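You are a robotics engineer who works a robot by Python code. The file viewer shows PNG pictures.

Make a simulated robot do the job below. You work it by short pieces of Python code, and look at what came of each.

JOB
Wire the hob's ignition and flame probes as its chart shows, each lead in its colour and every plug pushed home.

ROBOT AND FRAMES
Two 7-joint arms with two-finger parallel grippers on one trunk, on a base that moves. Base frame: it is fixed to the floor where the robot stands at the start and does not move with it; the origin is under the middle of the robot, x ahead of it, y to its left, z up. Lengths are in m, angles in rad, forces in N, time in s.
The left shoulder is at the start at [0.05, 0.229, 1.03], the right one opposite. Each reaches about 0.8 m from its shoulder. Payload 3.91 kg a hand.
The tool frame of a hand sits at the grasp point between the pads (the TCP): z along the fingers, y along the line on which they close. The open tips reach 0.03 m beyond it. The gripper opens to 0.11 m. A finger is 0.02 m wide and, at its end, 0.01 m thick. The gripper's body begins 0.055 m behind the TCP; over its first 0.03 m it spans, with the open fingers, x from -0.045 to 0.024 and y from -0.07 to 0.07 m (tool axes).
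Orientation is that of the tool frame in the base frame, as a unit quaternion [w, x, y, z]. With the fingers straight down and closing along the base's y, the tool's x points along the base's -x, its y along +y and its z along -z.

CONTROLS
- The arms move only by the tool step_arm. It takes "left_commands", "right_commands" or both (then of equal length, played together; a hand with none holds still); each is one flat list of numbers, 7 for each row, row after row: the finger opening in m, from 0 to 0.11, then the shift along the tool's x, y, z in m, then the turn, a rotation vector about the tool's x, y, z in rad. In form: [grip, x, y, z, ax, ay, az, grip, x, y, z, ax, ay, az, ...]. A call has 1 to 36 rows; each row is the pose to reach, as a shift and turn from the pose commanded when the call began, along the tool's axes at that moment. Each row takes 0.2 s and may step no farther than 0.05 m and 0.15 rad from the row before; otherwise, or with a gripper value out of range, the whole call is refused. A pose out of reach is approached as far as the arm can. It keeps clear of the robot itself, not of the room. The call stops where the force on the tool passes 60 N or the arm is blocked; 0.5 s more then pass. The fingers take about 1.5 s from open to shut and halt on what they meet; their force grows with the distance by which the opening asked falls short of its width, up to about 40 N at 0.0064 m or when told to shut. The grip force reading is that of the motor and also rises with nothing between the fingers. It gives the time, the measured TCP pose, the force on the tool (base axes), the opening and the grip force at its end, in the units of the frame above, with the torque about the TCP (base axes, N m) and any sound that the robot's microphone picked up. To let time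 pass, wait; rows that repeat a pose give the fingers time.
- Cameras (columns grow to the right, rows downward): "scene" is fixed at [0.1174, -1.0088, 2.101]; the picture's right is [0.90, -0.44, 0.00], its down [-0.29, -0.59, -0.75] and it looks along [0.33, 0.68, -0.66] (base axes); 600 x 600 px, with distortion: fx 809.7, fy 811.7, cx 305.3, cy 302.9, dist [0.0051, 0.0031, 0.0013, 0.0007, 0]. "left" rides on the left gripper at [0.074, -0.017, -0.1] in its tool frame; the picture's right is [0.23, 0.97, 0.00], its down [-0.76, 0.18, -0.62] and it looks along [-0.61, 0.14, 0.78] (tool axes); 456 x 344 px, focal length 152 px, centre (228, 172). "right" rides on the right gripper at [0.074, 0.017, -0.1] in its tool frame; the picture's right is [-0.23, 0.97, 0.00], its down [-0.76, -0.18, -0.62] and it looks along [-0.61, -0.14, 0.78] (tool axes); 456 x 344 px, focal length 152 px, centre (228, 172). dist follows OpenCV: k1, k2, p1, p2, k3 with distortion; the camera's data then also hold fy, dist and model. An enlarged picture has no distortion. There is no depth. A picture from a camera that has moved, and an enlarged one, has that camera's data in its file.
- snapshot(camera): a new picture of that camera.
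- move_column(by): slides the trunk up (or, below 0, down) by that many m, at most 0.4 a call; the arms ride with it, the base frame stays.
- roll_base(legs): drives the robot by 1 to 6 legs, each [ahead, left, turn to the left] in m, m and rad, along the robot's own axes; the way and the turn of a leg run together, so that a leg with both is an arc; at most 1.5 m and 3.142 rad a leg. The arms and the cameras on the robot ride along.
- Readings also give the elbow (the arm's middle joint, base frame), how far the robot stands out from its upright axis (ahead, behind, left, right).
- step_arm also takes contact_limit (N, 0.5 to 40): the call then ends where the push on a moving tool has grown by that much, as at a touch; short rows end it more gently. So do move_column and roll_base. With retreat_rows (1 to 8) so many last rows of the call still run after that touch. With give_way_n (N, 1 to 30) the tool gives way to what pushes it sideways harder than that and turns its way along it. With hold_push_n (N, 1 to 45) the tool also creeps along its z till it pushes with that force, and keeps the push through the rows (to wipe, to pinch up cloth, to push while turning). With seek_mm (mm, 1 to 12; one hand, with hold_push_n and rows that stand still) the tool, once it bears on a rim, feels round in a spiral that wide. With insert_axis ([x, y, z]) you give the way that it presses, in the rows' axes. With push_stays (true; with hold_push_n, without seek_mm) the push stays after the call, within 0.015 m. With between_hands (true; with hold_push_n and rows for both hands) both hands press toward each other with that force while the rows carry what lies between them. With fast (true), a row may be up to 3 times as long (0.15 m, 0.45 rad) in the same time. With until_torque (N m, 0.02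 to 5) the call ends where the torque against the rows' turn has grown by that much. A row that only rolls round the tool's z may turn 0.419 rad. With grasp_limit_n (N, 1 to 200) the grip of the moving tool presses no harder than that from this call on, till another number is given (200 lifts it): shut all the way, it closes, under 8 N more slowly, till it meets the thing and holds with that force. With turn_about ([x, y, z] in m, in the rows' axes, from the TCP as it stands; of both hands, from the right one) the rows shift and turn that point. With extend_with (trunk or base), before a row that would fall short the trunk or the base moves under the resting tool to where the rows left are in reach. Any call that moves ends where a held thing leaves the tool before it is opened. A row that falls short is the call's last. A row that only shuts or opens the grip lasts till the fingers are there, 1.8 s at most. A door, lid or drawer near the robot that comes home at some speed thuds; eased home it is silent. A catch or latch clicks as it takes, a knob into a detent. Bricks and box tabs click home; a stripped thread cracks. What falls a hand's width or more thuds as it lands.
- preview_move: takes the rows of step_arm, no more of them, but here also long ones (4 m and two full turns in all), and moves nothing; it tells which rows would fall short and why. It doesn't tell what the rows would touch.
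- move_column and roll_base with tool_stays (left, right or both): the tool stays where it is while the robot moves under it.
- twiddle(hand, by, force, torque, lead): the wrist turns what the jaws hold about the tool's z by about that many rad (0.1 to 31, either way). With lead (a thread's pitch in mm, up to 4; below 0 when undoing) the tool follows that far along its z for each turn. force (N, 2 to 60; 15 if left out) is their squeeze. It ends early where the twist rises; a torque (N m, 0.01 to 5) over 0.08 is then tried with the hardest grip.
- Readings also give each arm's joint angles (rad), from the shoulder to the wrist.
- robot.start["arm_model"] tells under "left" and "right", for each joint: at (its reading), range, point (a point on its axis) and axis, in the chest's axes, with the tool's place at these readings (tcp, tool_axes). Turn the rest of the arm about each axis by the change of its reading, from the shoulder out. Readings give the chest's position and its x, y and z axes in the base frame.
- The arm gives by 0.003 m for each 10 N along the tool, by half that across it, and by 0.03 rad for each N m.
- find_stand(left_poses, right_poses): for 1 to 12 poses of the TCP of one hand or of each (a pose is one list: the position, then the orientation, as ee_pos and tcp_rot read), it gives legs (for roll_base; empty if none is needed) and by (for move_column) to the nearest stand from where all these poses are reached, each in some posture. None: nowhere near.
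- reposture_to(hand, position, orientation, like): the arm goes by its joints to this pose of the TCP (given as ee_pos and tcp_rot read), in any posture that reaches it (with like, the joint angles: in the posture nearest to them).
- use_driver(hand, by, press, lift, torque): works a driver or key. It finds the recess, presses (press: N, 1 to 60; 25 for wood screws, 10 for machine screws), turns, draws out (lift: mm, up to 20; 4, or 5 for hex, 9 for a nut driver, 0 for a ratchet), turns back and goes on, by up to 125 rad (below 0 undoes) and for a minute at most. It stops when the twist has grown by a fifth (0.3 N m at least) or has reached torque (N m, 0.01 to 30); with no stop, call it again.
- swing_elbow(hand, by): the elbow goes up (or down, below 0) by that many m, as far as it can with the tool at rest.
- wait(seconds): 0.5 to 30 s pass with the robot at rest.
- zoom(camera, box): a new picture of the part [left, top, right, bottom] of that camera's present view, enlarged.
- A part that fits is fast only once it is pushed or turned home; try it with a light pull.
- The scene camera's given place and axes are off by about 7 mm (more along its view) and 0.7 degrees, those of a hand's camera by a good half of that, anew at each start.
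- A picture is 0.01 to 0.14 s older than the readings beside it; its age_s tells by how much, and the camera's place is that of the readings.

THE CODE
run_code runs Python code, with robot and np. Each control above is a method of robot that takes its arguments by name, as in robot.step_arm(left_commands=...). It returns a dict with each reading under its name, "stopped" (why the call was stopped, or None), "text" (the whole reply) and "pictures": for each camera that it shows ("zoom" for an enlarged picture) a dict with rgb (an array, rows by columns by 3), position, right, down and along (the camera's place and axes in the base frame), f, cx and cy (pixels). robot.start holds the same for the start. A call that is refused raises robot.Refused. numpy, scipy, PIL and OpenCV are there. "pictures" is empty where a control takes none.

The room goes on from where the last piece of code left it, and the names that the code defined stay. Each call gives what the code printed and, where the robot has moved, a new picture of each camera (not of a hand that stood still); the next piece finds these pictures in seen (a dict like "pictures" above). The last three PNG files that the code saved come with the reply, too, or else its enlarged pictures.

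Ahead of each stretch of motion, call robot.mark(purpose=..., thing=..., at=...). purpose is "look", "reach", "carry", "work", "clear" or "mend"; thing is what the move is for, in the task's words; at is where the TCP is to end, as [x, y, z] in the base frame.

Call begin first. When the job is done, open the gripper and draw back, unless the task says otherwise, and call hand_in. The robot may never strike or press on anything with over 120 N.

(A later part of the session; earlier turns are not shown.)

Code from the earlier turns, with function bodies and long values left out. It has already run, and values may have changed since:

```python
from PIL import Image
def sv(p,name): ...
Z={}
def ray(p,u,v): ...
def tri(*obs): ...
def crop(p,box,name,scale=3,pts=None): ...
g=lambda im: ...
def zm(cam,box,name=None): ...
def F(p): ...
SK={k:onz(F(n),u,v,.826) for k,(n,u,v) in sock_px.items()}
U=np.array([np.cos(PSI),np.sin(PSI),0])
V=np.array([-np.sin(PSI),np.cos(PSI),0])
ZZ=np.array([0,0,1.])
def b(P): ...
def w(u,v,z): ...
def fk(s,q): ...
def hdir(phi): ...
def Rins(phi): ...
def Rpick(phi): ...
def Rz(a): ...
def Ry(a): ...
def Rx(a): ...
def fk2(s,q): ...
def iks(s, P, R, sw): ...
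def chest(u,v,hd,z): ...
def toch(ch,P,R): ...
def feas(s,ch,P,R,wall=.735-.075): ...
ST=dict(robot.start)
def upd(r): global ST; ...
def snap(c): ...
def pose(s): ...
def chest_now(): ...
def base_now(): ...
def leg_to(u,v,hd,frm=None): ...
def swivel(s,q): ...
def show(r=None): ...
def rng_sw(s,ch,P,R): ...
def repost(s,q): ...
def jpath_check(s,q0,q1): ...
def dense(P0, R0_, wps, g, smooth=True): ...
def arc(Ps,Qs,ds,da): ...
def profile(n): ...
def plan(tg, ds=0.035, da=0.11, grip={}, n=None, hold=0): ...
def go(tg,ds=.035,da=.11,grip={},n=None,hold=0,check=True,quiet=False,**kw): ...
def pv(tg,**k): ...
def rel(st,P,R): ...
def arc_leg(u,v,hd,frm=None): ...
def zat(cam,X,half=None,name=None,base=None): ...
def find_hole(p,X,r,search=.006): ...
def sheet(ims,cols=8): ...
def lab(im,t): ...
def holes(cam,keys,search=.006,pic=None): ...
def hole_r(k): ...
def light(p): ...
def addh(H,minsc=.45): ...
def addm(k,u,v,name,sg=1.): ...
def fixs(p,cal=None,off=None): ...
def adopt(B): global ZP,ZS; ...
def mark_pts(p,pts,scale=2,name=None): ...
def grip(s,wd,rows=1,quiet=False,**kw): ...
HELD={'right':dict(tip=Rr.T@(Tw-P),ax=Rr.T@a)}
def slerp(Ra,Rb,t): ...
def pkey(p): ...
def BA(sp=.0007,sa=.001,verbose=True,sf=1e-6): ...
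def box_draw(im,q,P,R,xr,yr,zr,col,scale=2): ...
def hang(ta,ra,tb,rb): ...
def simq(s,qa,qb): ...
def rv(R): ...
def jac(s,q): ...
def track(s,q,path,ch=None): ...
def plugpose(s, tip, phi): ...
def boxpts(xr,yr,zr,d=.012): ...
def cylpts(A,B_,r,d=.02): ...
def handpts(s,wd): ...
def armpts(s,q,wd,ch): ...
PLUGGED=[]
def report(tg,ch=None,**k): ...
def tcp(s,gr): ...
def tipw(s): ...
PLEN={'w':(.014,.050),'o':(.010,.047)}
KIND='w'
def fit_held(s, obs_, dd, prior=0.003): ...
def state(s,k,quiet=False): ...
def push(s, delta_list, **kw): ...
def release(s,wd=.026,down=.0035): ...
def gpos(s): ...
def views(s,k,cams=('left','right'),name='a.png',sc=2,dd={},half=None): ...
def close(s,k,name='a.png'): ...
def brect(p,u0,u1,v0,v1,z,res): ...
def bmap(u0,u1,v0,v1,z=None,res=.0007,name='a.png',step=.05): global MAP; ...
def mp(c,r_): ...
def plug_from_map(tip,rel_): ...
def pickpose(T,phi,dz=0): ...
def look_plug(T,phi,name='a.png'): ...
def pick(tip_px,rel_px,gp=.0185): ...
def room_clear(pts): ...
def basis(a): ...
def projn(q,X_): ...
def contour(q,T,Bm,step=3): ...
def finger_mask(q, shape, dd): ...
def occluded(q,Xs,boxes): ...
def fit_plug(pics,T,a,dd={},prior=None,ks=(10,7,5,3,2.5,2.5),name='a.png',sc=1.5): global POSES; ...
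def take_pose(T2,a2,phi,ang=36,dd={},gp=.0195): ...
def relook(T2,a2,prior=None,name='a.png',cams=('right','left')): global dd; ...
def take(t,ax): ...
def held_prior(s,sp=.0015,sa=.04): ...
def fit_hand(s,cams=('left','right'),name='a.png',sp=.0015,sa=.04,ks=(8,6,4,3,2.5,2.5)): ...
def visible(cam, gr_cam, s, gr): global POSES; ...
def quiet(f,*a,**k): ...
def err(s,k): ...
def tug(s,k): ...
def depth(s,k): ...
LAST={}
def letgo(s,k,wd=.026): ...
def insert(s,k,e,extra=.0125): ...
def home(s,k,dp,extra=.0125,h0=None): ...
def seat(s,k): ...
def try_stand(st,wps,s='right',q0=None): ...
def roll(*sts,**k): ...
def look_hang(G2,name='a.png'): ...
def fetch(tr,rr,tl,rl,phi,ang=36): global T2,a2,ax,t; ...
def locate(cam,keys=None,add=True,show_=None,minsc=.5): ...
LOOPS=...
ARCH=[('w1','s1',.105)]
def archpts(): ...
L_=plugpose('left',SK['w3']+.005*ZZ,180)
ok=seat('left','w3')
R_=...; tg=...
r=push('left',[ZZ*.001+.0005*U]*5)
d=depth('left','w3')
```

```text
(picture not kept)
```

```python
def home(s,k,dp,extra=.0125,h0=None):
    pl=PLEN[KIND][0];f0=ST[s+'_contact_force'][2];tot=pl-dp-max(f0,0)/1500+extra
    r=push(s,[-ZZ*z for z in np.linspace(0,tot,int(tot/.002)+2)[1:]],contact_limit=25);h=r.get('heard') or h0
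    d1=depth(s,k);f=r[s+'_contact_force'][2];print('depth mm %.1f'%(d1*1000),(b(LAST['e'])*1000).round(1),h)
    if d1<pl-.001 or not h: print('NOT HOME');return False
    up=(extra if r['stopped'] is None else f/1600)+(.003 if s=='left' else .0022)
    r=push(s,[ZZ*z for z in (up*.4,up*.8,up,up,up,up)]);f=r[s+'_contact_force'][2]
    d2=depth(s,k);print('pull %.1f N: depth mm %.1f'%(f,d2*1000),r.get('heard'));return d2>d1-.0005
def letgo(s,k,wd=.026):
    P,R=pose(s);robot.mark(purpose='clear',thing='plug in socket '+k,at=(P-.05*R[:,2]).tolist())
    release(s,wd,.0045);PLUGGED.append(k)
letgo('left','w3');G_,R_=gpos('left')
tg={'left':[(G_-.035*R_[:,2],R_),(w(.78,.555,.92),Rins(175))],'right':[plugpose('right',SK['s3']+.03*ZZ-.008*V,238),plugpose('right',SK['s3']+.004*ZZ,236)]}
report(tg,ds=.018)
```

```text
released None 0.0258 [-0.1, 0.3, 0.0] None
every row is in reach
left rows 8 {'wall': 0.021, 'chart': 0.206, 'bench': 0.055, 'hob': 0.009, 'plugs': 0.004, 'arch': 0.09} q end [ 0.34  0.32 -0.32  2.04  0.37 -1.62  0.19] sw 24 margin 0.38
right rows 8 {'wall': 0.209, 'chart': 0.171, 'bench': 0.068, 'hob': 0.022, 'plugs': 0.027, 'arch': 0.023} q end [ 1.31  0.09 -1.71  1.1   1.16 -0.74  0.42] sw 90 margin 0.49
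arm-arm [0.065, 0.062, 0.052, 0.043, 0.046, 0.048, 0.046, 0.044]
span [0.14, 0.13, 0.12, 0.11, 0.11, 0.12, 0.13, 0.14]
at 154 s; pictures: scene, left
```

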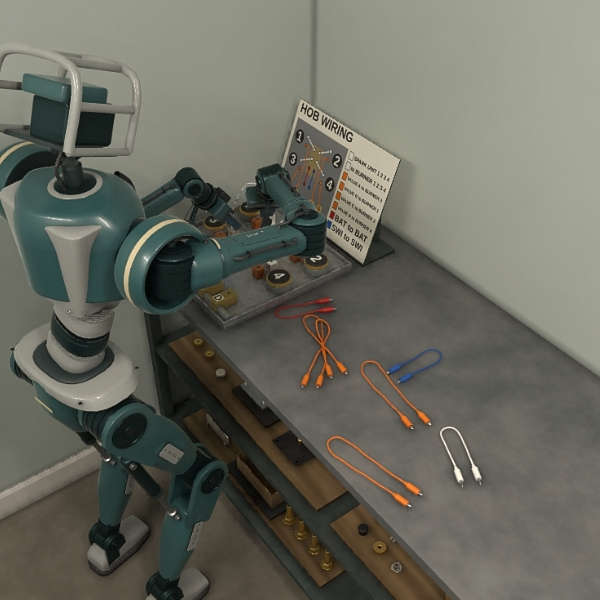

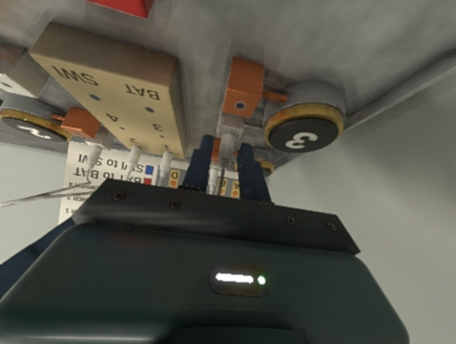

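```python
tg['left'][-1]=(w(.775,.55,.92),Rins(181))
r=go(tg,ds=.018,quiet=True);print(r['stopped'],r['left_contact_force'],r['right_contact_force'],b(np.array(r['left_elbow'])))
dd={c:quiet(locate,c) for c in('left','right')};T,a=fit_hand('right',name='b.png');e=err('right','s3')
```

```text
None [0.9, 0.0, 0.0] [-0.6, 0.5, -0.3] [0.4199 0.6277 0.9238]
plug tip [0.8943 0.508  0.8294] axis [ 0.005  0.017 -1.   ] inliers 112/120 sd [0.2  0.2  0.17] [0.9 0.3]
right held tip [13.2  0.2 52.8] was [12.9  0.  52. ] angle 33.9 was 35.0 ay 0.003
right s3 tip-socket mm [0.98 1.04 4.61]
at 156 s; pictures: scene, right, left, b.png
```

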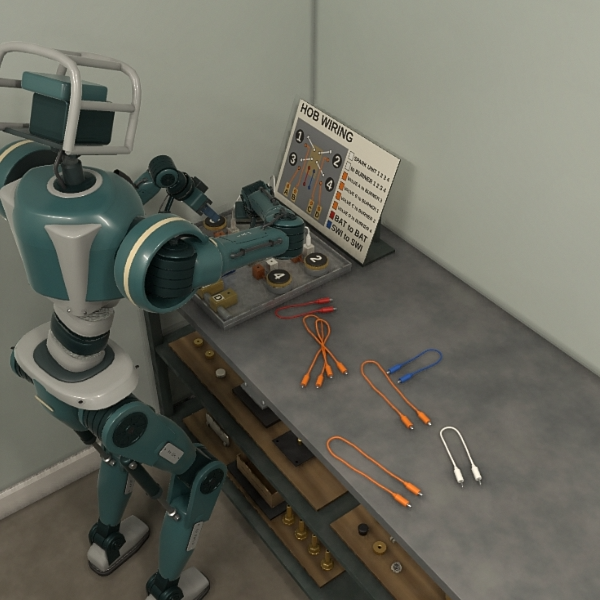

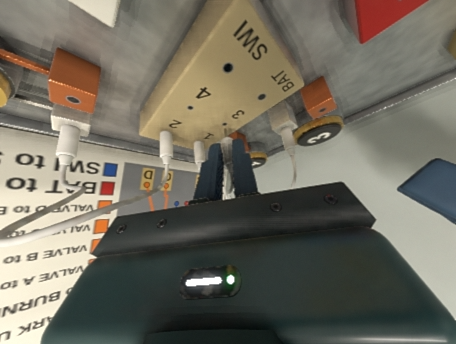

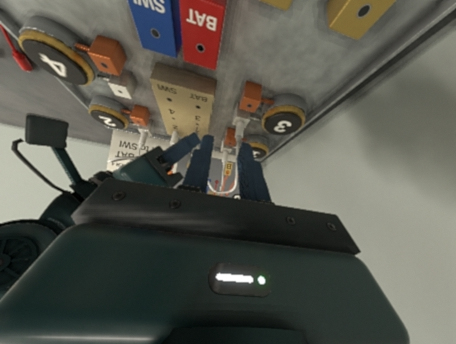

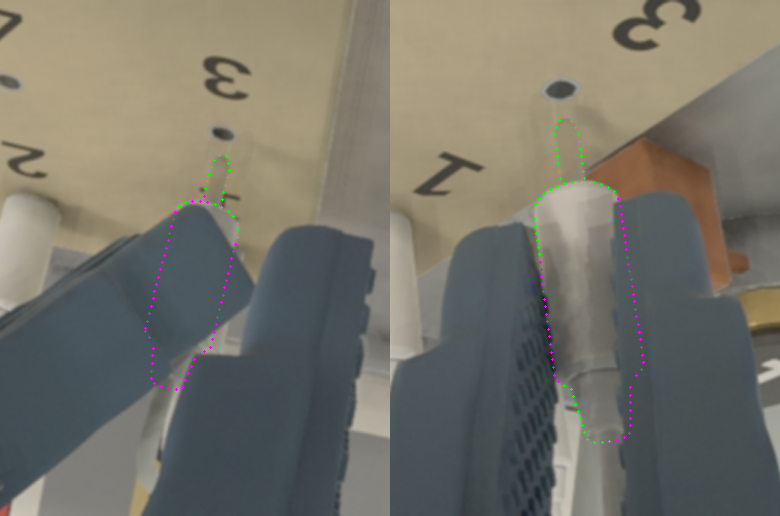

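```python
def back(s,d=.06):
    G_,R_=gpos(s);r=go({s:[(G_-d*R_[:,2],R_)]},ds=.02,quiet=True);print('back',r['stopped'],r[s+'_contact_force'],r.get('heard'))
ok=seat('right','s3');close('right','s3')
if ok: letgo('right','s3',.028);back('right')
```

```text
right s3 tip-socket mm [0.98 1.04 4.61]
right s3 tip-socket mm [0.22 0.25 3.63]
stopped: None | F [-0.9 -1.   5.6] T [0.05, -0.01, -0.01] w 0.0107 {}
depth mm 8.3 [ 0.   0.2 -8.3] None
stopped: None | F [-4.4 -5.2 21.9] T [0.13, -0.05, 0.05] w 0.0107 {'heard': 'snap'}
depth mm 14.1 [  0.5   0.8 -14.1] snap
stopped: None | F [ 0.8  4.  -4.5] T [0.12, 0.03, 0.03] w 0.0107 {}
pull -4.5 N: depth mm 14.1 None
HOLDS
released None 0.028 [-0.3, 0.6, 0.4] None
back None [-0.6, 0.0, -0.2] None
at 164 s; pictures: scene, right, a.png
```

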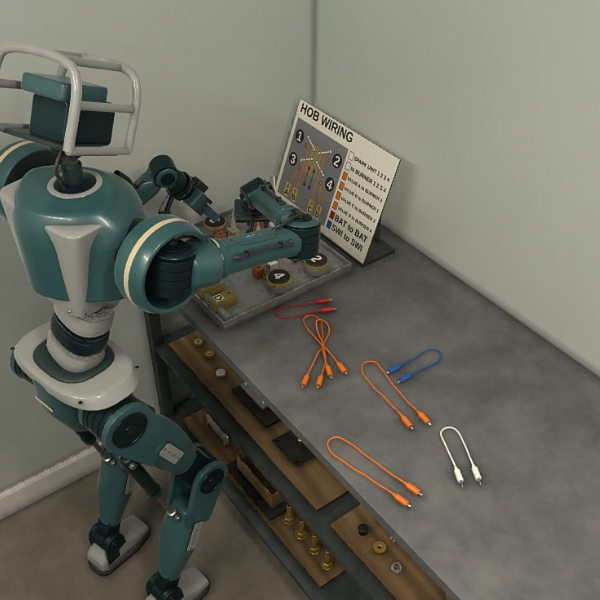

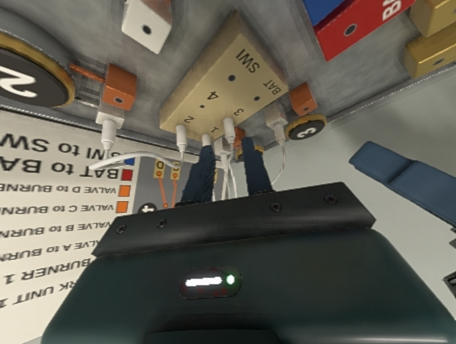

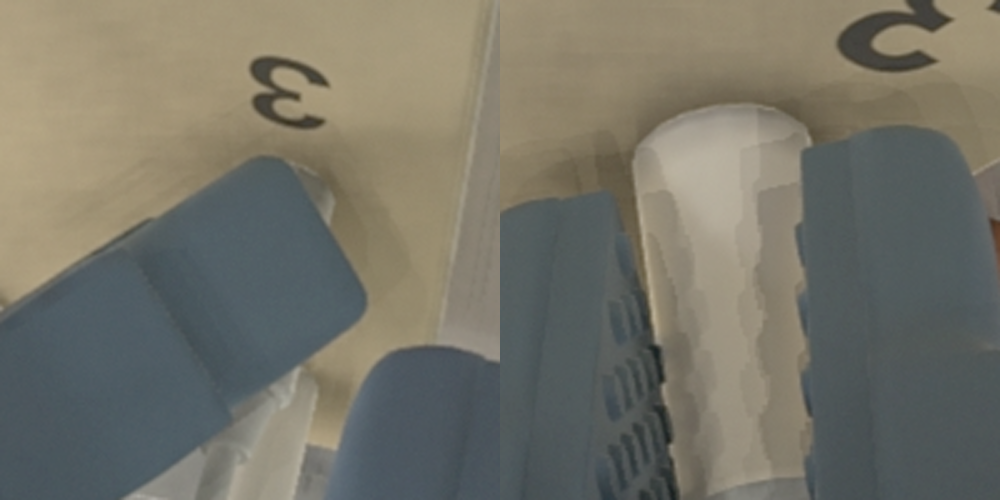

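```python
ARCH.append(('w3','s3',.105))
T,phi=plug_from_map((999,372),(935,339));Gp,Rp=pickpose(T,phi,.025)
def unrel(st,P,R):
    # a pose meant for stand st, as it is from the present stand
    c,C=chest_now();Pc,Rc=toch(chest(*st,c[2]),P,R);return (c+C@Pc,C@Rc)
for st in((.325,.10,12),(.325,.0,12),(.325,-.1,12)):
    G_,R_=gpos('right');tg={'right':[(G_+w(-.03,-.03,.07),R_),unrel(st,Gp+.07*ZZ,Rp)]};print(st);report(tg,ds=.04,da=.14)
    print(pv({'right':tg['right']+[unrel(st,Gp-.025*ZZ,Rp)]},ds=.05,da=.15))
```

```text
tip [ 0.7696 -0.3993  0.7874] L 0.0504 phi 242.7
(0.325, 0.1, 12)
every row is in reach
right rows 19 {'wall': 0.238, 'chart': 0.201, 'bench': 0.096, 'hob': 0.066, 'plugs': 0.054, 'arch': 0.038} q end [ 1.57  1.02 -2.21  1.41  1.24 -1.8  -0.44] sw 120 margin 0.20
arm-arm [0.052, 0.05, 0.066, 0.093, 0.124, 0.155, 0.188, 0.221, 0.255, 0.287, 0.312, 0.331, 0.352, 0.373, 0.38, 0.381, 0.381, 0.381, 0.381]
every row is in reach
(0.325, 0.0, 12)
every row is in reach
right rows 17 {'wall': 0.238, 'chart': 0.201, 'bench': 0.096, 'hob': 0.066, 'plugs': 0.054, 'arch': 0.037} q end [ 1.56  0.84 -2.19  1.47  1.4  -1.88 -0.23] sw 118 margin 0.12
arm-arm [0.052, 0.049, 0.064, 0.089, 0.117, 0.146, 0.177, 0.208, 0.238, 0.264, 0.279, 0.295, 0.312, 0.33, 0.35, 0.367, 0.374]
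every row is in reach
(0.325, -0.1, 12)
every row is in reach
right rows 15 {'wall': 0.238, 'chart': 0.202, 'bench': 0.096, 'hob': 0.066, 'plugs': 0.054, 'arch': 0.038} q end [ 1.53  0.61 -2.14  1.41  1.56 -1.94 -0.08] sw 116 margin 0.07
arm-arm [0.052, 0.05, 0.066, 0.088, 0.112, 0.138, 0.165, 0.192, 0.214, 0.227, 0.237, 0.248, 0.26, 0.272, 0.28]
every row is in reach
at 164 s; pictures: scene
```

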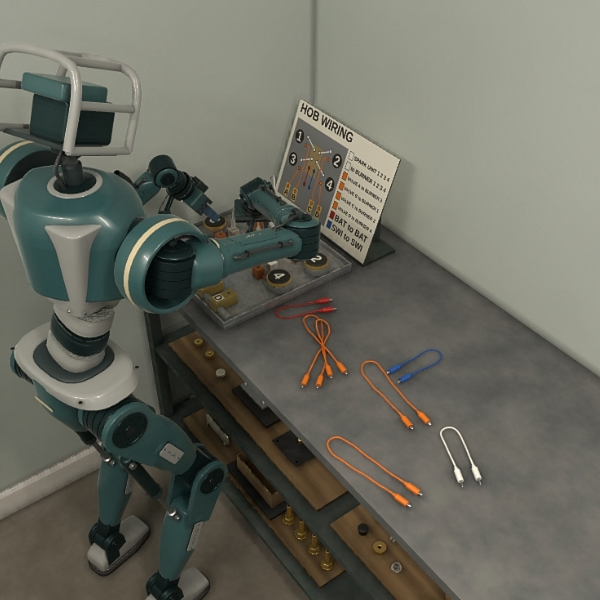

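```python
st=(.325,.08,12);robot.mark(purpose='reach',thing='fourth white lead',at=tcp('right',(Gp,Rp)))
G_,R_=gpos('right');tg={'right':[(G_+w(-.03,-.03,.07),R_),unrel(st,Gp+.04*ZZ,Rp)]}
r=go(tg,ds=.04,da=.14,grip={'right':.03},quiet=True);print(r['stopped'])
sv(zm('scene',[205,165,335,295],'hob'),'b.png')
```

```text
None
at 169 s; pictures: scene, right, b.png
```

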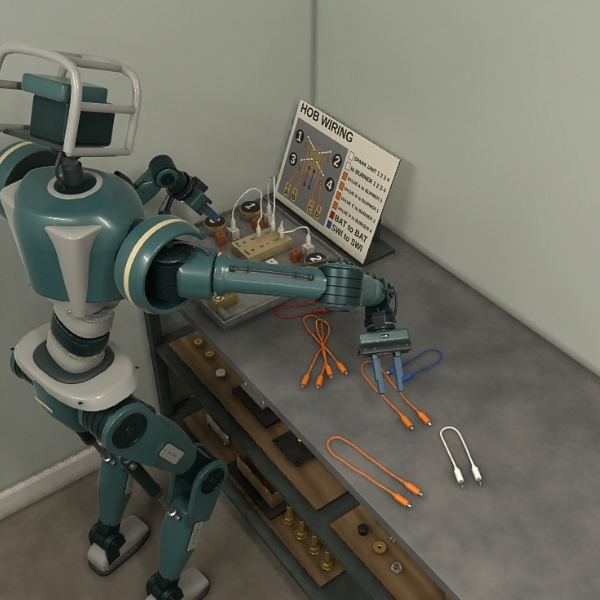

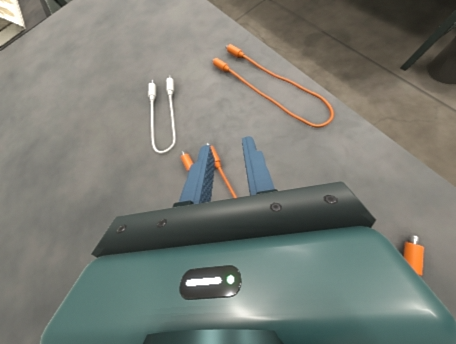

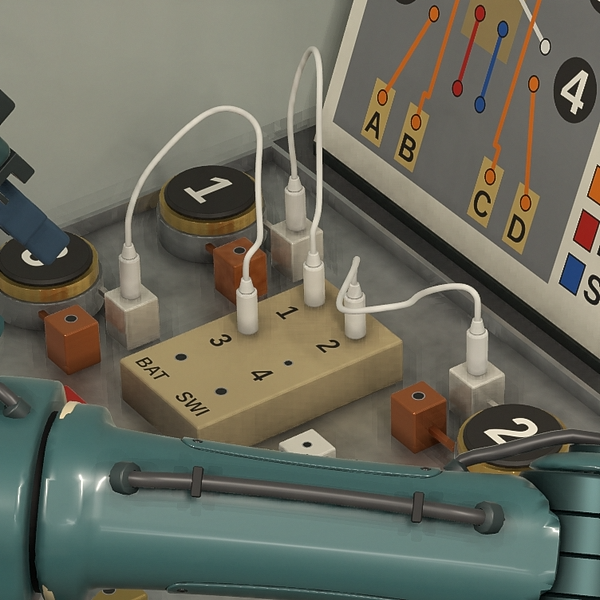

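```python
roll(st)
r=go({'right':[(Gp,Rp)]},ds=.025,quiet=True);look_plug(T,phi)
pl=zm('left',[240,80,400,200],'dl');crop(g(pl['rgb']),[0,0,456,344],'b.png',1.5);
```

```text
rolled stopped in leg 1: the robot was blocked (no touch is felt); the commanded pose is now the measured one None [ 0.325  0.164 12.355]
at 183 s; pictures: scene, right, left, a.png, b.png
```

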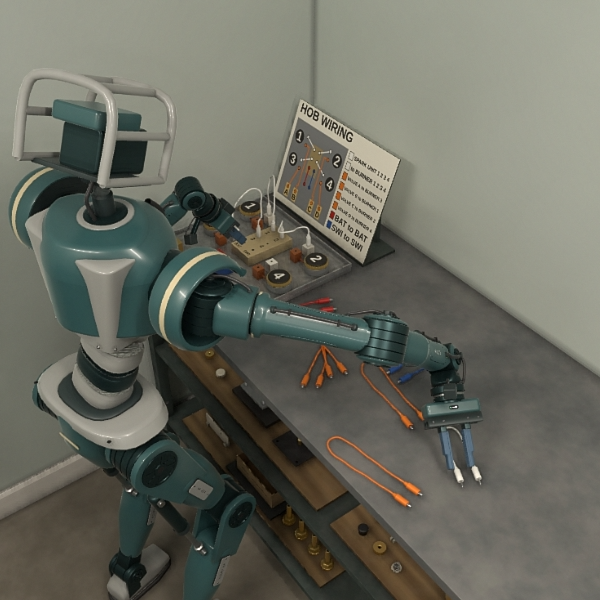

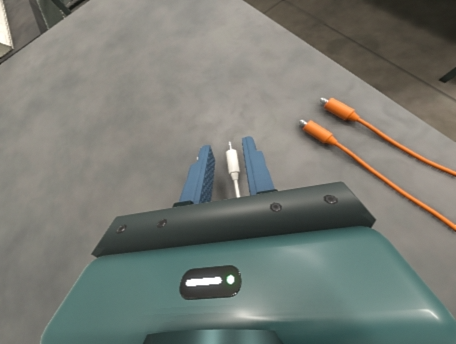

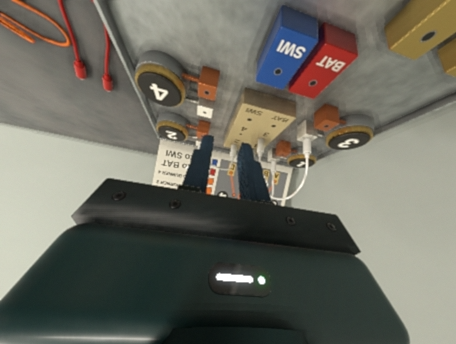

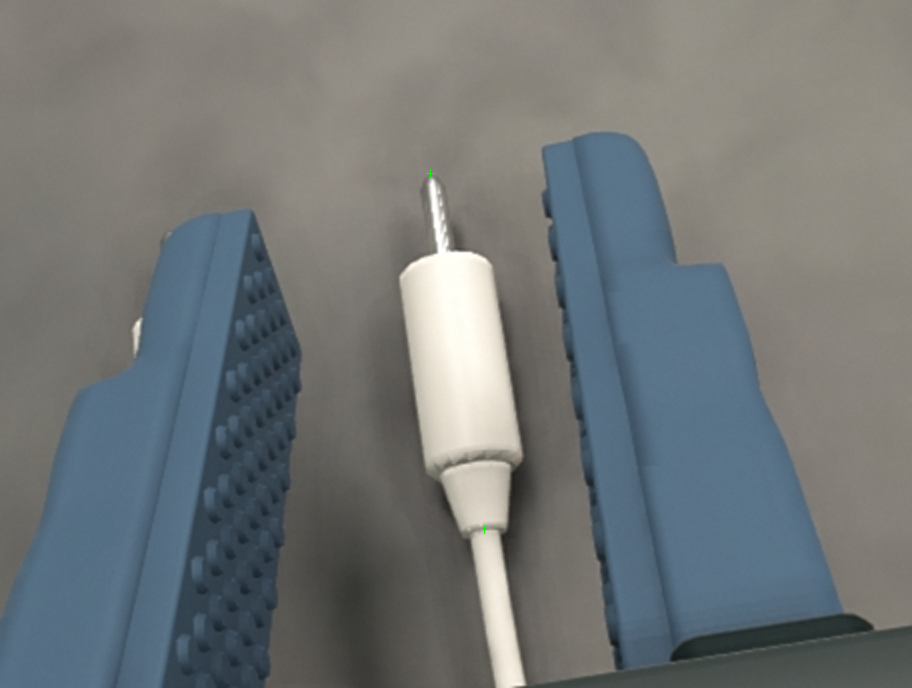

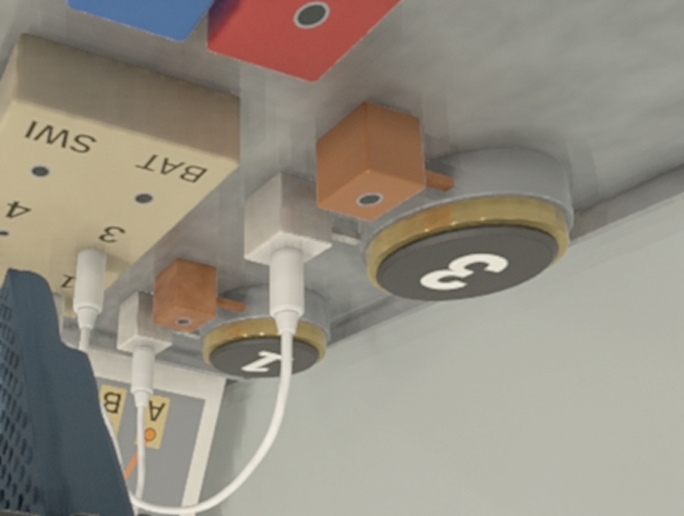

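```python
show();print(ST['trunk travel left (down, up)'],ST['chest axes'])
print(pv({'right':[(Gp-.026*ZZ,Rp)]}))
G,R,a=pick((431,177),(488,533))
sv(zm('scene',[90,420,290,600]),'b.png')
```

```text
left tcp_b [0.7667 0.426  0.9354] F [-0.9, -0.9, -0.2] w 0.0258 g 0.0 q [ 0.34  0.28 -0.35  2.06  0.27 -1.66  0.29] sw 22 elb [0.424 0.499 0.922]
right tcp_b [ 0.7912 -0.355   0.8311] F [-0.7, 0.2, -0.6] w 0.0298 g 0.1 q [ 1.34  1.01 -2.17  1.14  1.2  -1.58 -0.55] sw 127 elb [ 0.644 -0.261  1.145]
base [ 0.325  0.164 12.355] chest z 1.1965 out [0.515, 0.295, 0.37, 0.645]
[-0.417, 0.086] [[0.9196, 0.3929, -0.0001], [-0.3929, 0.9196, -0.0001], [0.0, 0.0001, 1.0]]
every row is in reach
tip [ 0.7698 -0.3987  0.7874] L 0.0500 phi 243.1
down: stopped in row 6 (right hand): the force on the tool changed by as much as was asked; the commanded pose now lies on the row's line, as far along as the tool got
width 0.0108 grip 40.3 F [0.4, -0.1, -0.5]
C1 z 0.7802
{'tip': array([0.013 , 0.    , 0.0499]), 'ax': array([0.5771, 0.    , 0.8167])}
at 186 s; pictures: scene, right, a.png, b.png
```

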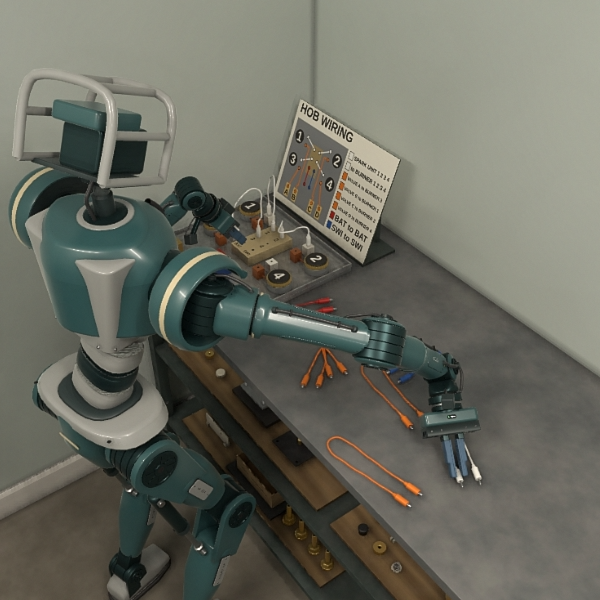

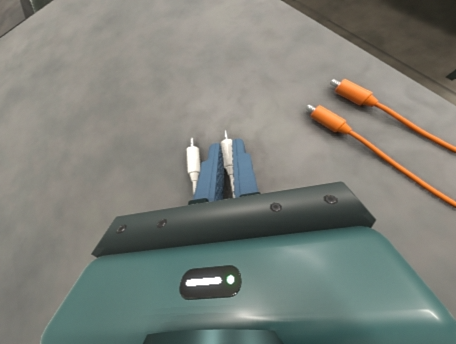

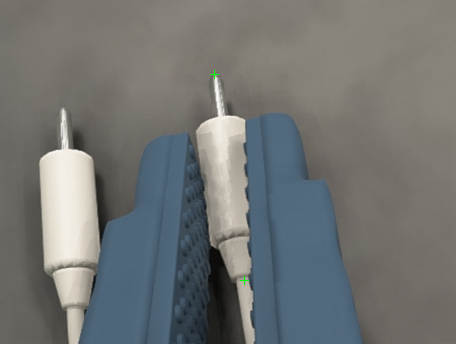

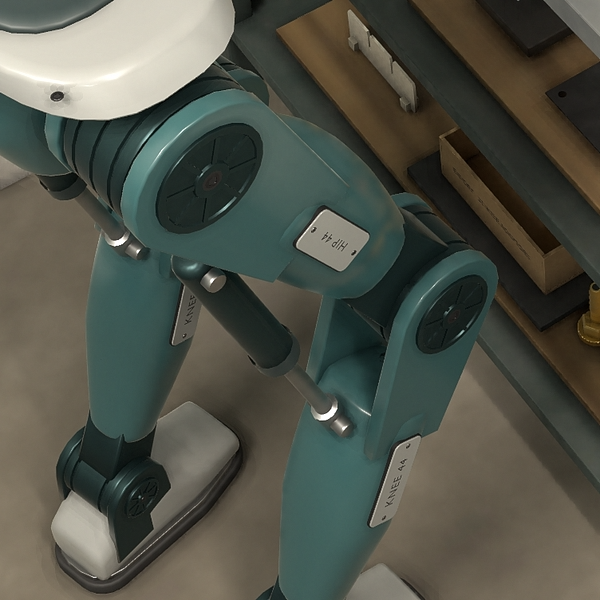

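```python
p=zm('scene',[90,420,290,600],'kn2');c,C=chest_now();o,d=ray(F(p),448,316)
for yy in(-.15,-.18,-.21):
    t_=(yy-(o-c)@C[:,1])/(d@C[:,1]);X_=o+t_*d;print(yy,'knee in robot frame',C.T@(X_-c)+[0,0,c[2]],'bench',b(X_))
o,d=ray(F('base'),320,540)
for yy in(-.15,-.18,-.21): print('at start',o+(yy-o[1])/d[1]*d)
# shelf rails: front face assumed 0.62
for px in((430,95),(520,190),(500,365),(560,430)):
    o,d=ray(F(p),*px);print(px,b(o+(.62-o@U)/(d@U)*d))
print(tri((F('lw'),98,20),(F('kn'),470,490)))
```

```text
-0.15 knee in robot frame [ 0.1548 -0.15    0.3988] bench [0.5091 0.0513 0.3988]
-0.18 knee in robot frame [ 0.1285 -0.18    0.4548] bench [0.4897 0.0164 0.4548]
-0.21 knee in robot frame [ 0.1022 -0.21    0.5108] bench [ 0.4704 -0.0185  0.5108]
at start [ 0.1555 -0.15    0.7938]
at start [ 0.154  -0.18    0.8396]
at start [ 0.1524 -0.21    0.8853]
(430, 95) [0.62   0.2502 0.4124]
(520, 190) [0.62   0.1062 0.4246]
(500, 365) [0.62   0.1578 0.1056]
(560, 430) [0.62   0.0573 0.1212]
(array([0.1761, 0.1294, 0.351 ]), [0.006038391178260466, 0.006038391178260439])
at 186 s; pictures: 1314_zoom.png
```

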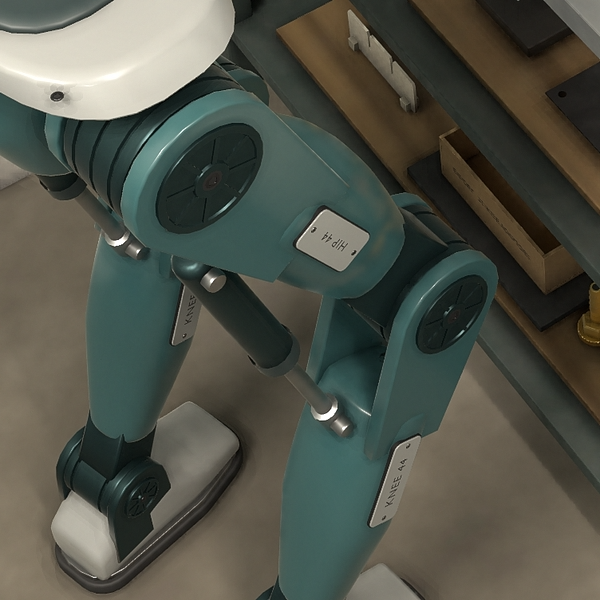

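```python
Rb=Rins(266)
tg={'right':[(G+.03*ZZ,R),(w(.80,-.33,.93),slerp(R,Rb,.45)),(w(.81,-.27,1.06),slerp(R,Rb,.85)),(w(.825,-.05,1.13),Rb),(w(.83,.20,1.13),Rb)],'left':[(w(.76,.26,.945),Rins(160))]}
robot.mark(purpose='carry',thing='fourth white lead',at=tcp('right',tg['right'][-1]))
report(tg,ds=.035,da=.12);r=go(tg,ds=.035,da=.12,grip={'left':.04},quiet=True)
```

```text
every row is in reach
left rows 28 {'wall': 0.159, 'chart': 0.301, 'bench': 0.126, 'hob': 0.08, 'plugs': 0.127, 'arch': 0.098} q end [ 0.43  0.07 -0.65  2.07  0.25 -1.75  0.25] sw 18 margin 0.26
right rows 28 {'wall': 0.523, 'chart': 9.0, 'bench': 0.013, 'hob': 9.0, 'plugs': 0.35, 'arch': 0.301} q end [ 1.93  0.76 -1.72  1.72  2.06 -1.06 -0.39] sw 97 margin 0.29
arm-arm [0.38, 0.383, 0.387, 0.391, 0.394, 0.398, 0.4, 0.402, 0.404, 0.405, 0.405, 0.4, 0.396, 0.391, 0.386, 0.381, 0.376, 0.37, 0.358, 0.325, 0.29, 0.256, 0.224, 0.195, 0.167, 0.14, 0.124, 0.117]
span [0.8, 0.79, 0.78, 0.76, 0.75, 0.74, 0.72, 0.71, 0.69, 0.68, 0.66, 0.65, 0.64, 0.6, 0.57, 0.53, 0.5, 0.47, 0.43, 0.4, 0.37, 0.33, 0.3, 0.27, 0.25, 0.23, 0.21, 0.21]
at 193 s; pictures: scene, right, left
```

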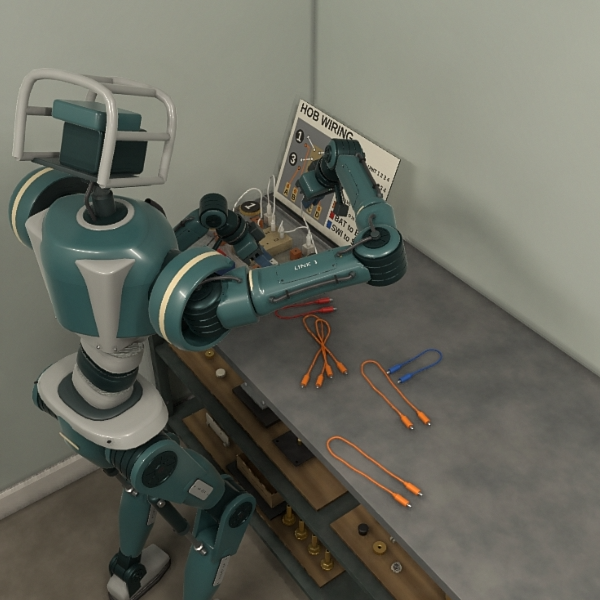

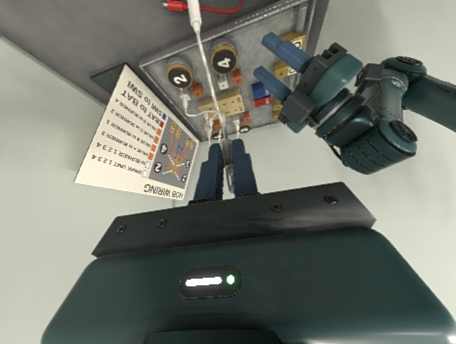

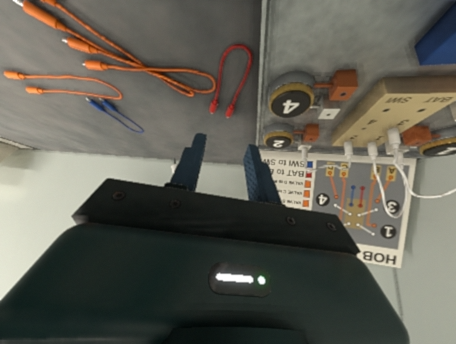

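```python
look_hang(w(.83,.23,.95))
```

```text
at 196 s; pictures: a.png
```

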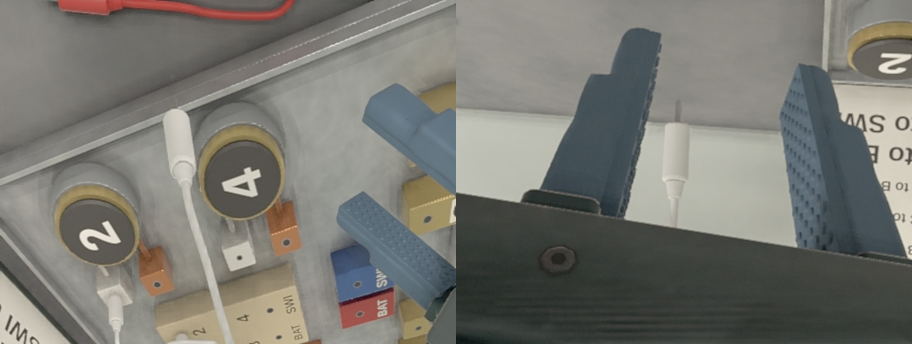

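```python
ok=fetch((175,101),(185,182),(678,100),(674,198),160)
if ok:
    L_=plugpose('left',SK['s4']+.005*ZZ,176);R_=plugpose('right',SK['w4']+.07*ZZ-.03*V,262)
    print(visible('right',R_,'left',L_),visible('left',L_,'right',R_))
    tg={'left':[plugpose('left',SK['s4']+.09*ZZ-.045*U-.04*V,170),plugpose('left',SK['s4']+.03*ZZ-.01*U,176),L_],'right':[(w(.85,.24,1.08),Rins(266)),(w(.86,.32,.99),Rins(264)),R_]}
    report(tg,ds=.03)
```

```text
tip [0.8478 0.2167 0.91  ] [0.001 0.001] relief [0.8491 0.2217 0.958 ] [0. 0.] L 0.0483 axis [-0.0276 -0.103  -0.9943]
fit moved it by [ 0.8 -0.5  0.1] axis [-0.008 -0.116 -0.993]
left located by [('o2', 0.5), ('w4', 0.3)] shift mm [0.98 0.5  0.71]
right located by [('D', 0.1), ('o1', 0.3), ('o2', 0.1)] shift mm [-0.12 -0.19 -0.26]
plug tip [0.8486 0.2175 0.9099] axis [-0.008 -0.111 -0.994] inliers 220/251 sd [0.22 0.12 0.12] [0.2 0.3]
in left hand: tip [17.4  0.6 46.5] angle 35.9 ay 0.008 grip pt [-2.2  0.3 19.4]
width 0.011 39.4
[1 1 0 0 0 0 1] [1 1 1 1 0 0 0]
every row is in reach
left rows 12 {'wall': 0.152, 'chart': 0.173, 'bench': 0.067, 'hob': 0.022, 'plugs': 0.018, 'arch': 0.019} q end [ 0.55  0.23 -0.34  1.47  0.36 -1.29  0.04] sw 23 margin 0.35
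right rows 12 {'wall': 0.357, 'chart': 0.217, 'bench': 0.132, 'hob': 0.087, 'plugs': 0.121, 'arch': 0.039} q end [ 1.55  0.22 -1.87  1.27  1.8  -0.67 -0.26] sw 104 margin 0.62
arm-arm [0.061, 0.055, 0.052, 0.052, 0.047, 0.047, 0.057, 0.064, 0.058, 0.053, 0.045, 0.039]
span [0.18, 0.17, 0.15, 0.14, 0.13, 0.12, 0.12, 0.13, 0.13, 0.13, 0.13, 0.12]
at 199 s; pictures: scene, left, b.png, a.png
```

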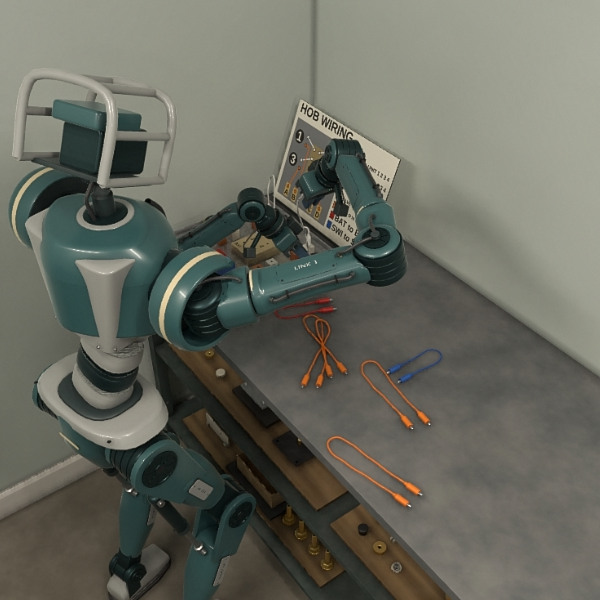

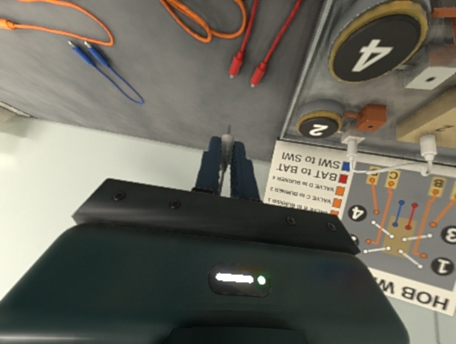

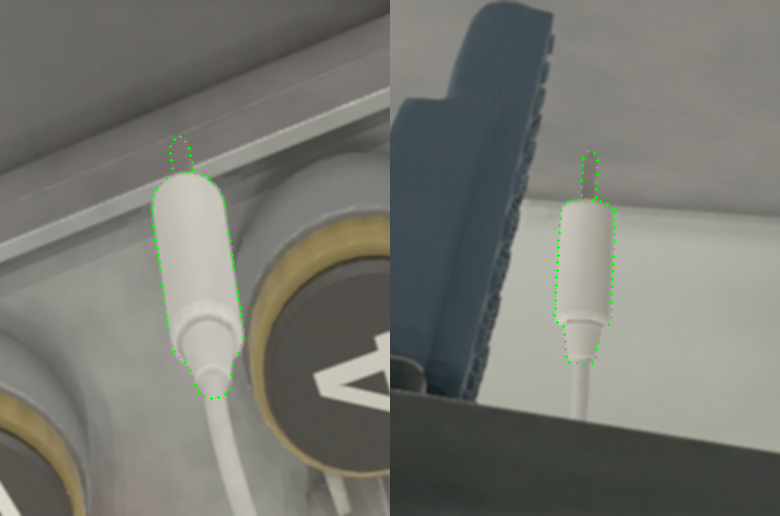

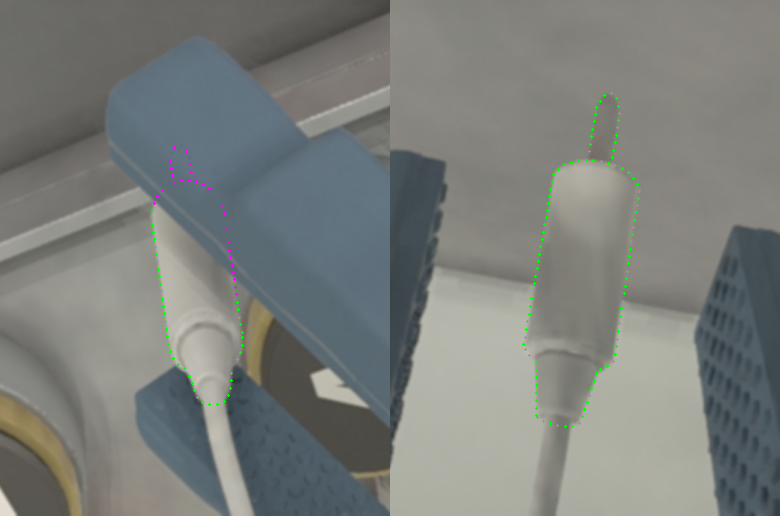

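```python
pts=np.vstack([np.linspace(p0,p1,4) for p0,p1 in zip(LOOPS[0][:-1],LOOPS[0][1:])])
pr=zat('right',w(.93,.42,.88),half=45,name='dr');pl=zat('left',w(.93,.42,.88),half=80,name='dl')
Image.fromarray(np.hstack([mark_pts(p,pts,scale=1.5) for p in(pr,pl)])).save('a.png');mark_pts(Z['hob'],pts,scale=1.2,name='b.png');
```

```text
at 199 s; pictures: a.png, b.png
```

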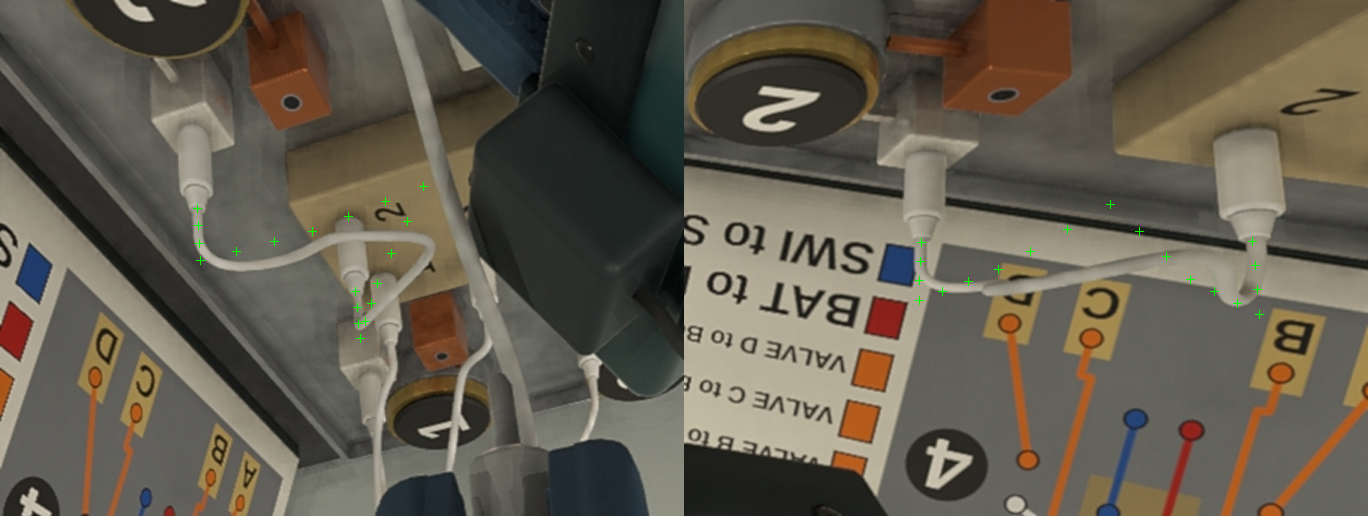

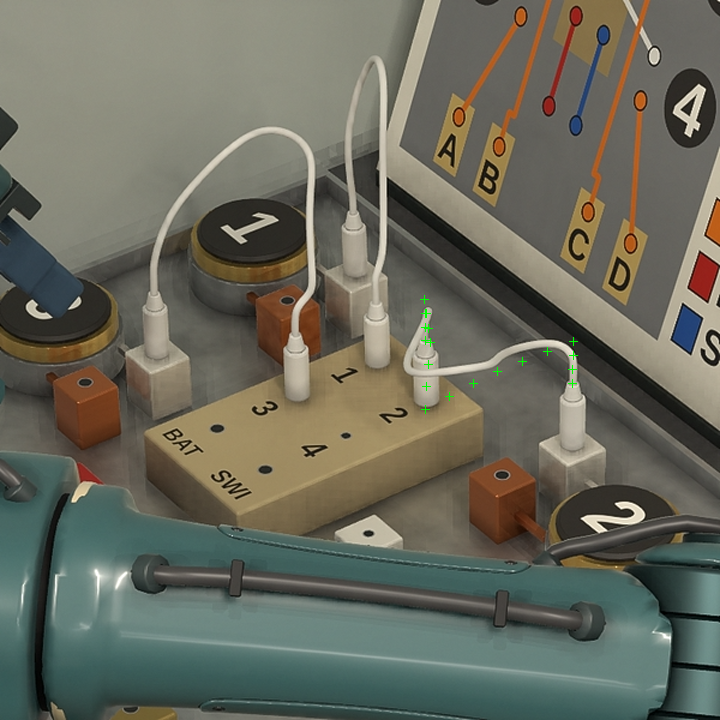

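```python
p1=tri((F('dr'),433/1.5,243/1.5),(F('hob'),407/1.2,366/1.2));p2=tri((F('dr'),330/1.5,240/1.5),(F('hob'),490/1.2,367/1.2));print(b(p1[0]),p1[1],b(p2[0]),p2[1])
LOOPS[0]=[SK['s2']+.036*ZZ,SK['s2']+.055*ZZ,p1[0],p2[0],SK['w2']+.058*ZZ,SK['w2']+.036*ZZ]
report(tg,ds=.03)
robot.mark(purpose='carry',thing='white lead to spark unit 4 and burner 4',at=tcp('left',L_))
r=go(tg,ds=.028,quiet=True);print(r['stopped'])
dd={c:locate(c) for c in('left','right')};T,a=fit_hand('left');e=err('left','s4')
```

```text
[0.8883 0.4026 0.9014] [0.0012732896542790402, 0.0012732896542789996] [0.9216 0.3843 0.8999] [0.0010712082481341744, 0.0010712082481340703]
every row is in reach
left rows 12 {'wall': 0.152, 'chart': 0.173, 'bench': 0.067, 'hob': 0.022, 'plugs': 0.018, 'arch': 0.019} q end [ 0.55  0.23 -0.34  1.47  0.36 -1.29  0.04] sw 23 margin 0.35
right rows 12 {'wall': 0.357, 'chart': 0.217, 'bench': 0.132, 'hob': 0.087, 'plugs': 0.121, 'arch': 0.043} q end [ 1.55  0.22 -1.87  1.27  1.8  -0.67 -0.26] sw 104 margin 0.62
arm-arm [0.061, 0.055, 0.052, 0.052, 0.047, 0.047, 0.057, 0.064, 0.058, 0.053, 0.045, 0.039]
span [0.18, 0.17, 0.15, 0.14, 0.13, 0.12, 0.12, 0.13, 0.13, 0.13, 0.13, 0.12]
None
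left located by [('o3', 0.1), ('o1', 0.2), ('s4', 0.1), ('sbat', 0.1), ('sswi', 0.1), ('o2', 0.5), ('w4', 0.1)] shift mm [ 0.9   0.51 -0.14]
right located by [('B', 1.1), ('C', 1.2), ('bat', 0.6), ('swi', 0.5), ('o3', 1.2), ('s4', 0.7), ('sbat', 0.4), ('sswi', 0.3), ('o2', 1.5), ('w4', 0.8), ('o4', 0.5)] shift mm [ 0.41 -0.   -0.3 ]
plug tip [0.8934 0.4638 0.831 ] axis [-0.003  0.002 -1.   ] inliers 108/110 sd [0.35 0.16 0.26] [0.8 1.2]
left held tip [17.3 -0.1 46.7] was [17.4  0.  46.5] angle 35.9 was 35.9 ay 0.001
left s4 tip-socket mm [ 0.09 -1.09  6.21]
at 202 s; pictures: scene, right, left, a.png
```

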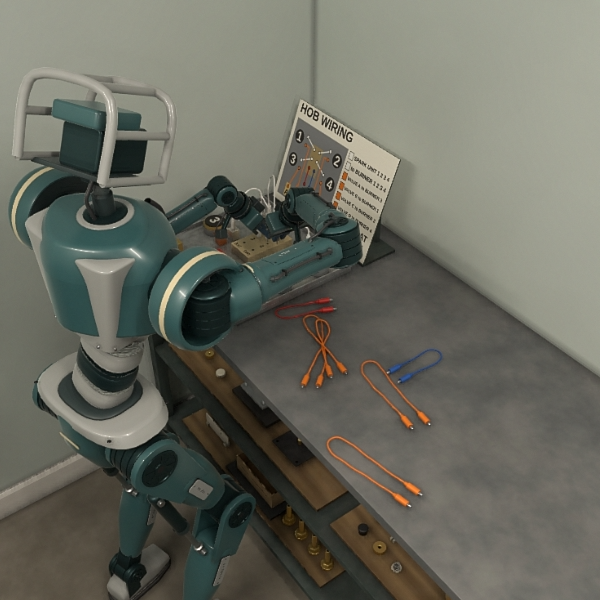

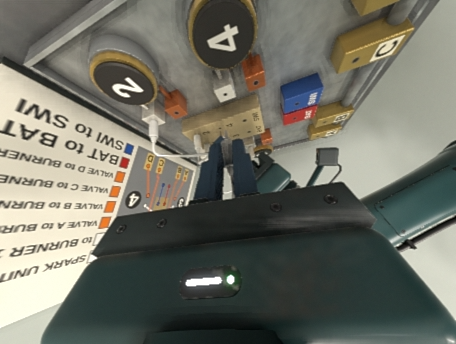

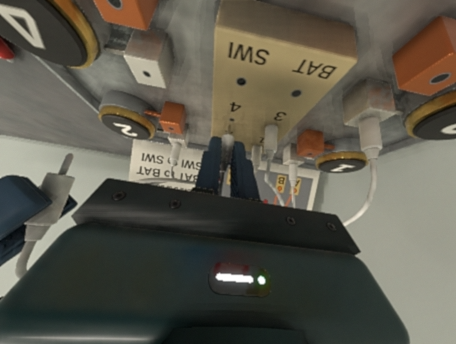

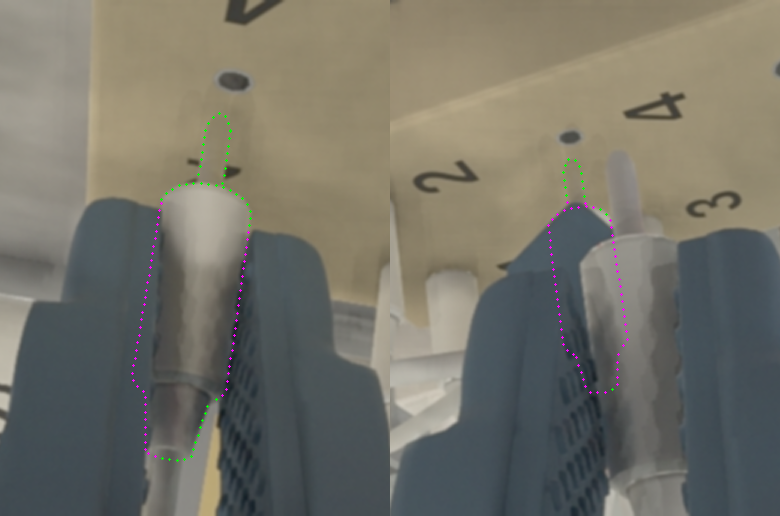

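```python
quiet(fit_hand,'right',name='b.png');print(HELD['right'])
def home(s,k,dp,extra=.0125,h0=None):
    pl=PLEN[KIND][0];f0=ST[s+'_contact_force'][2];tot=pl-dp-max(f0,0)/1500+extra
    r=push(s,[-ZZ*z for z in np.linspace(0,tot,int(tot/.002)+2)[1:]],contact_limit=25);h=r.get('heard') or h0
    d1=depth(s,k);f=r[s+'_contact_force'][2];print('depth mm %.1f'%(d1*1000),(b(LAST['e'])*1000).round(1),h)
    if d1<pl-.001 or not h: print('NOT HOME');return False
    up=(extra if r['stopped'] is None else f/1600)+(.003 if s=='left' else .0015)
    r=push(s,[ZZ*z for z in (up*.4,up*.8,up,up,up,up)]);f=r[s+'_contact_force'][2]
    d2=depth(s,k);print('pull %.1f N: depth mm %.1f'%(f,d2*1000),r.get('heard'));return d2>d1-.0005
ok=seat('left','s4');close('left','s4')
if ok:
    letgo('left','s4');G_,R_=gpos('left')
    tg={'left':[(G_-.035*R_[:,2],R_),(w(.76,.46,.925),Rins(172))],'right':[plugpose('right',SK['w4']+.03*ZZ-.015*V,258),plugpose('right',SK['w4']+.004*ZZ,256)]}
    report(tg,ds=.018)
```

```text
{'tip': array([ 0.0124, -0.0001,  0.0507]), 'ax': array([ 0.5816, -0.0049,  0.8134])}
left s4 tip-socket mm [ 0.09 -1.09  6.21]
left s4 tip-socket mm [1.02 0.24 4.  ]
stopped: None | F [-1.7 -0.8  3.9] T [0.0, 0.0, 0.01] w 0.011 {}
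depth mm 7.8 [ 0.   0.1 -7.8] None
stopped: None | F [-4.5  1.2 19.4] T [-0.02, 0.08, 0.03] w 0.011 {'heard': 'snap'}
depth mm 14.2 [  0.1   0.2 -14.2] snap
stopped: None | F [ 0.9 -0.8 -2.2] T [-0.04, -0.04, -0.02] w 0.011 {}
pull -2.2 N: depth mm 14.1 None
HOLDS
released None 0.0259 [-0.9, -0.4, 0.5] None
every row is in reach
left rows 11 {'wall': 0.119, 'chart': 0.17, 'bench': 0.048, 'hob': 0.003, 'plugs': 0.004, 'arch': 0.011} q end [ 0.28  0.42 -0.23  2.1   0.5  -1.61  0.12] sw 28 margin 0.39
right rows 11 {'wall': 0.326, 'chart': 0.202, 'bench': 0.066, 'hob': 0.021, 'plugs': 0.064, 'arch': 0.028} q end [ 1.44  0.08 -1.95  1.12  1.69 -0.54 -0.1 ] sw 106 margin 0.48
arm-arm [0.037, 0.036, 0.044, 0.051, 0.05, 0.052, 0.053, 0.062, 0.064, 0.064, 0.065]
span [0.13, 0.12, 0.11, 0.1, 0.09, 0.09, 0.1, 0.11, 0.12, 0.13, 0.13]
at 209 s; pictures: scene, left, b.png, a.png
```

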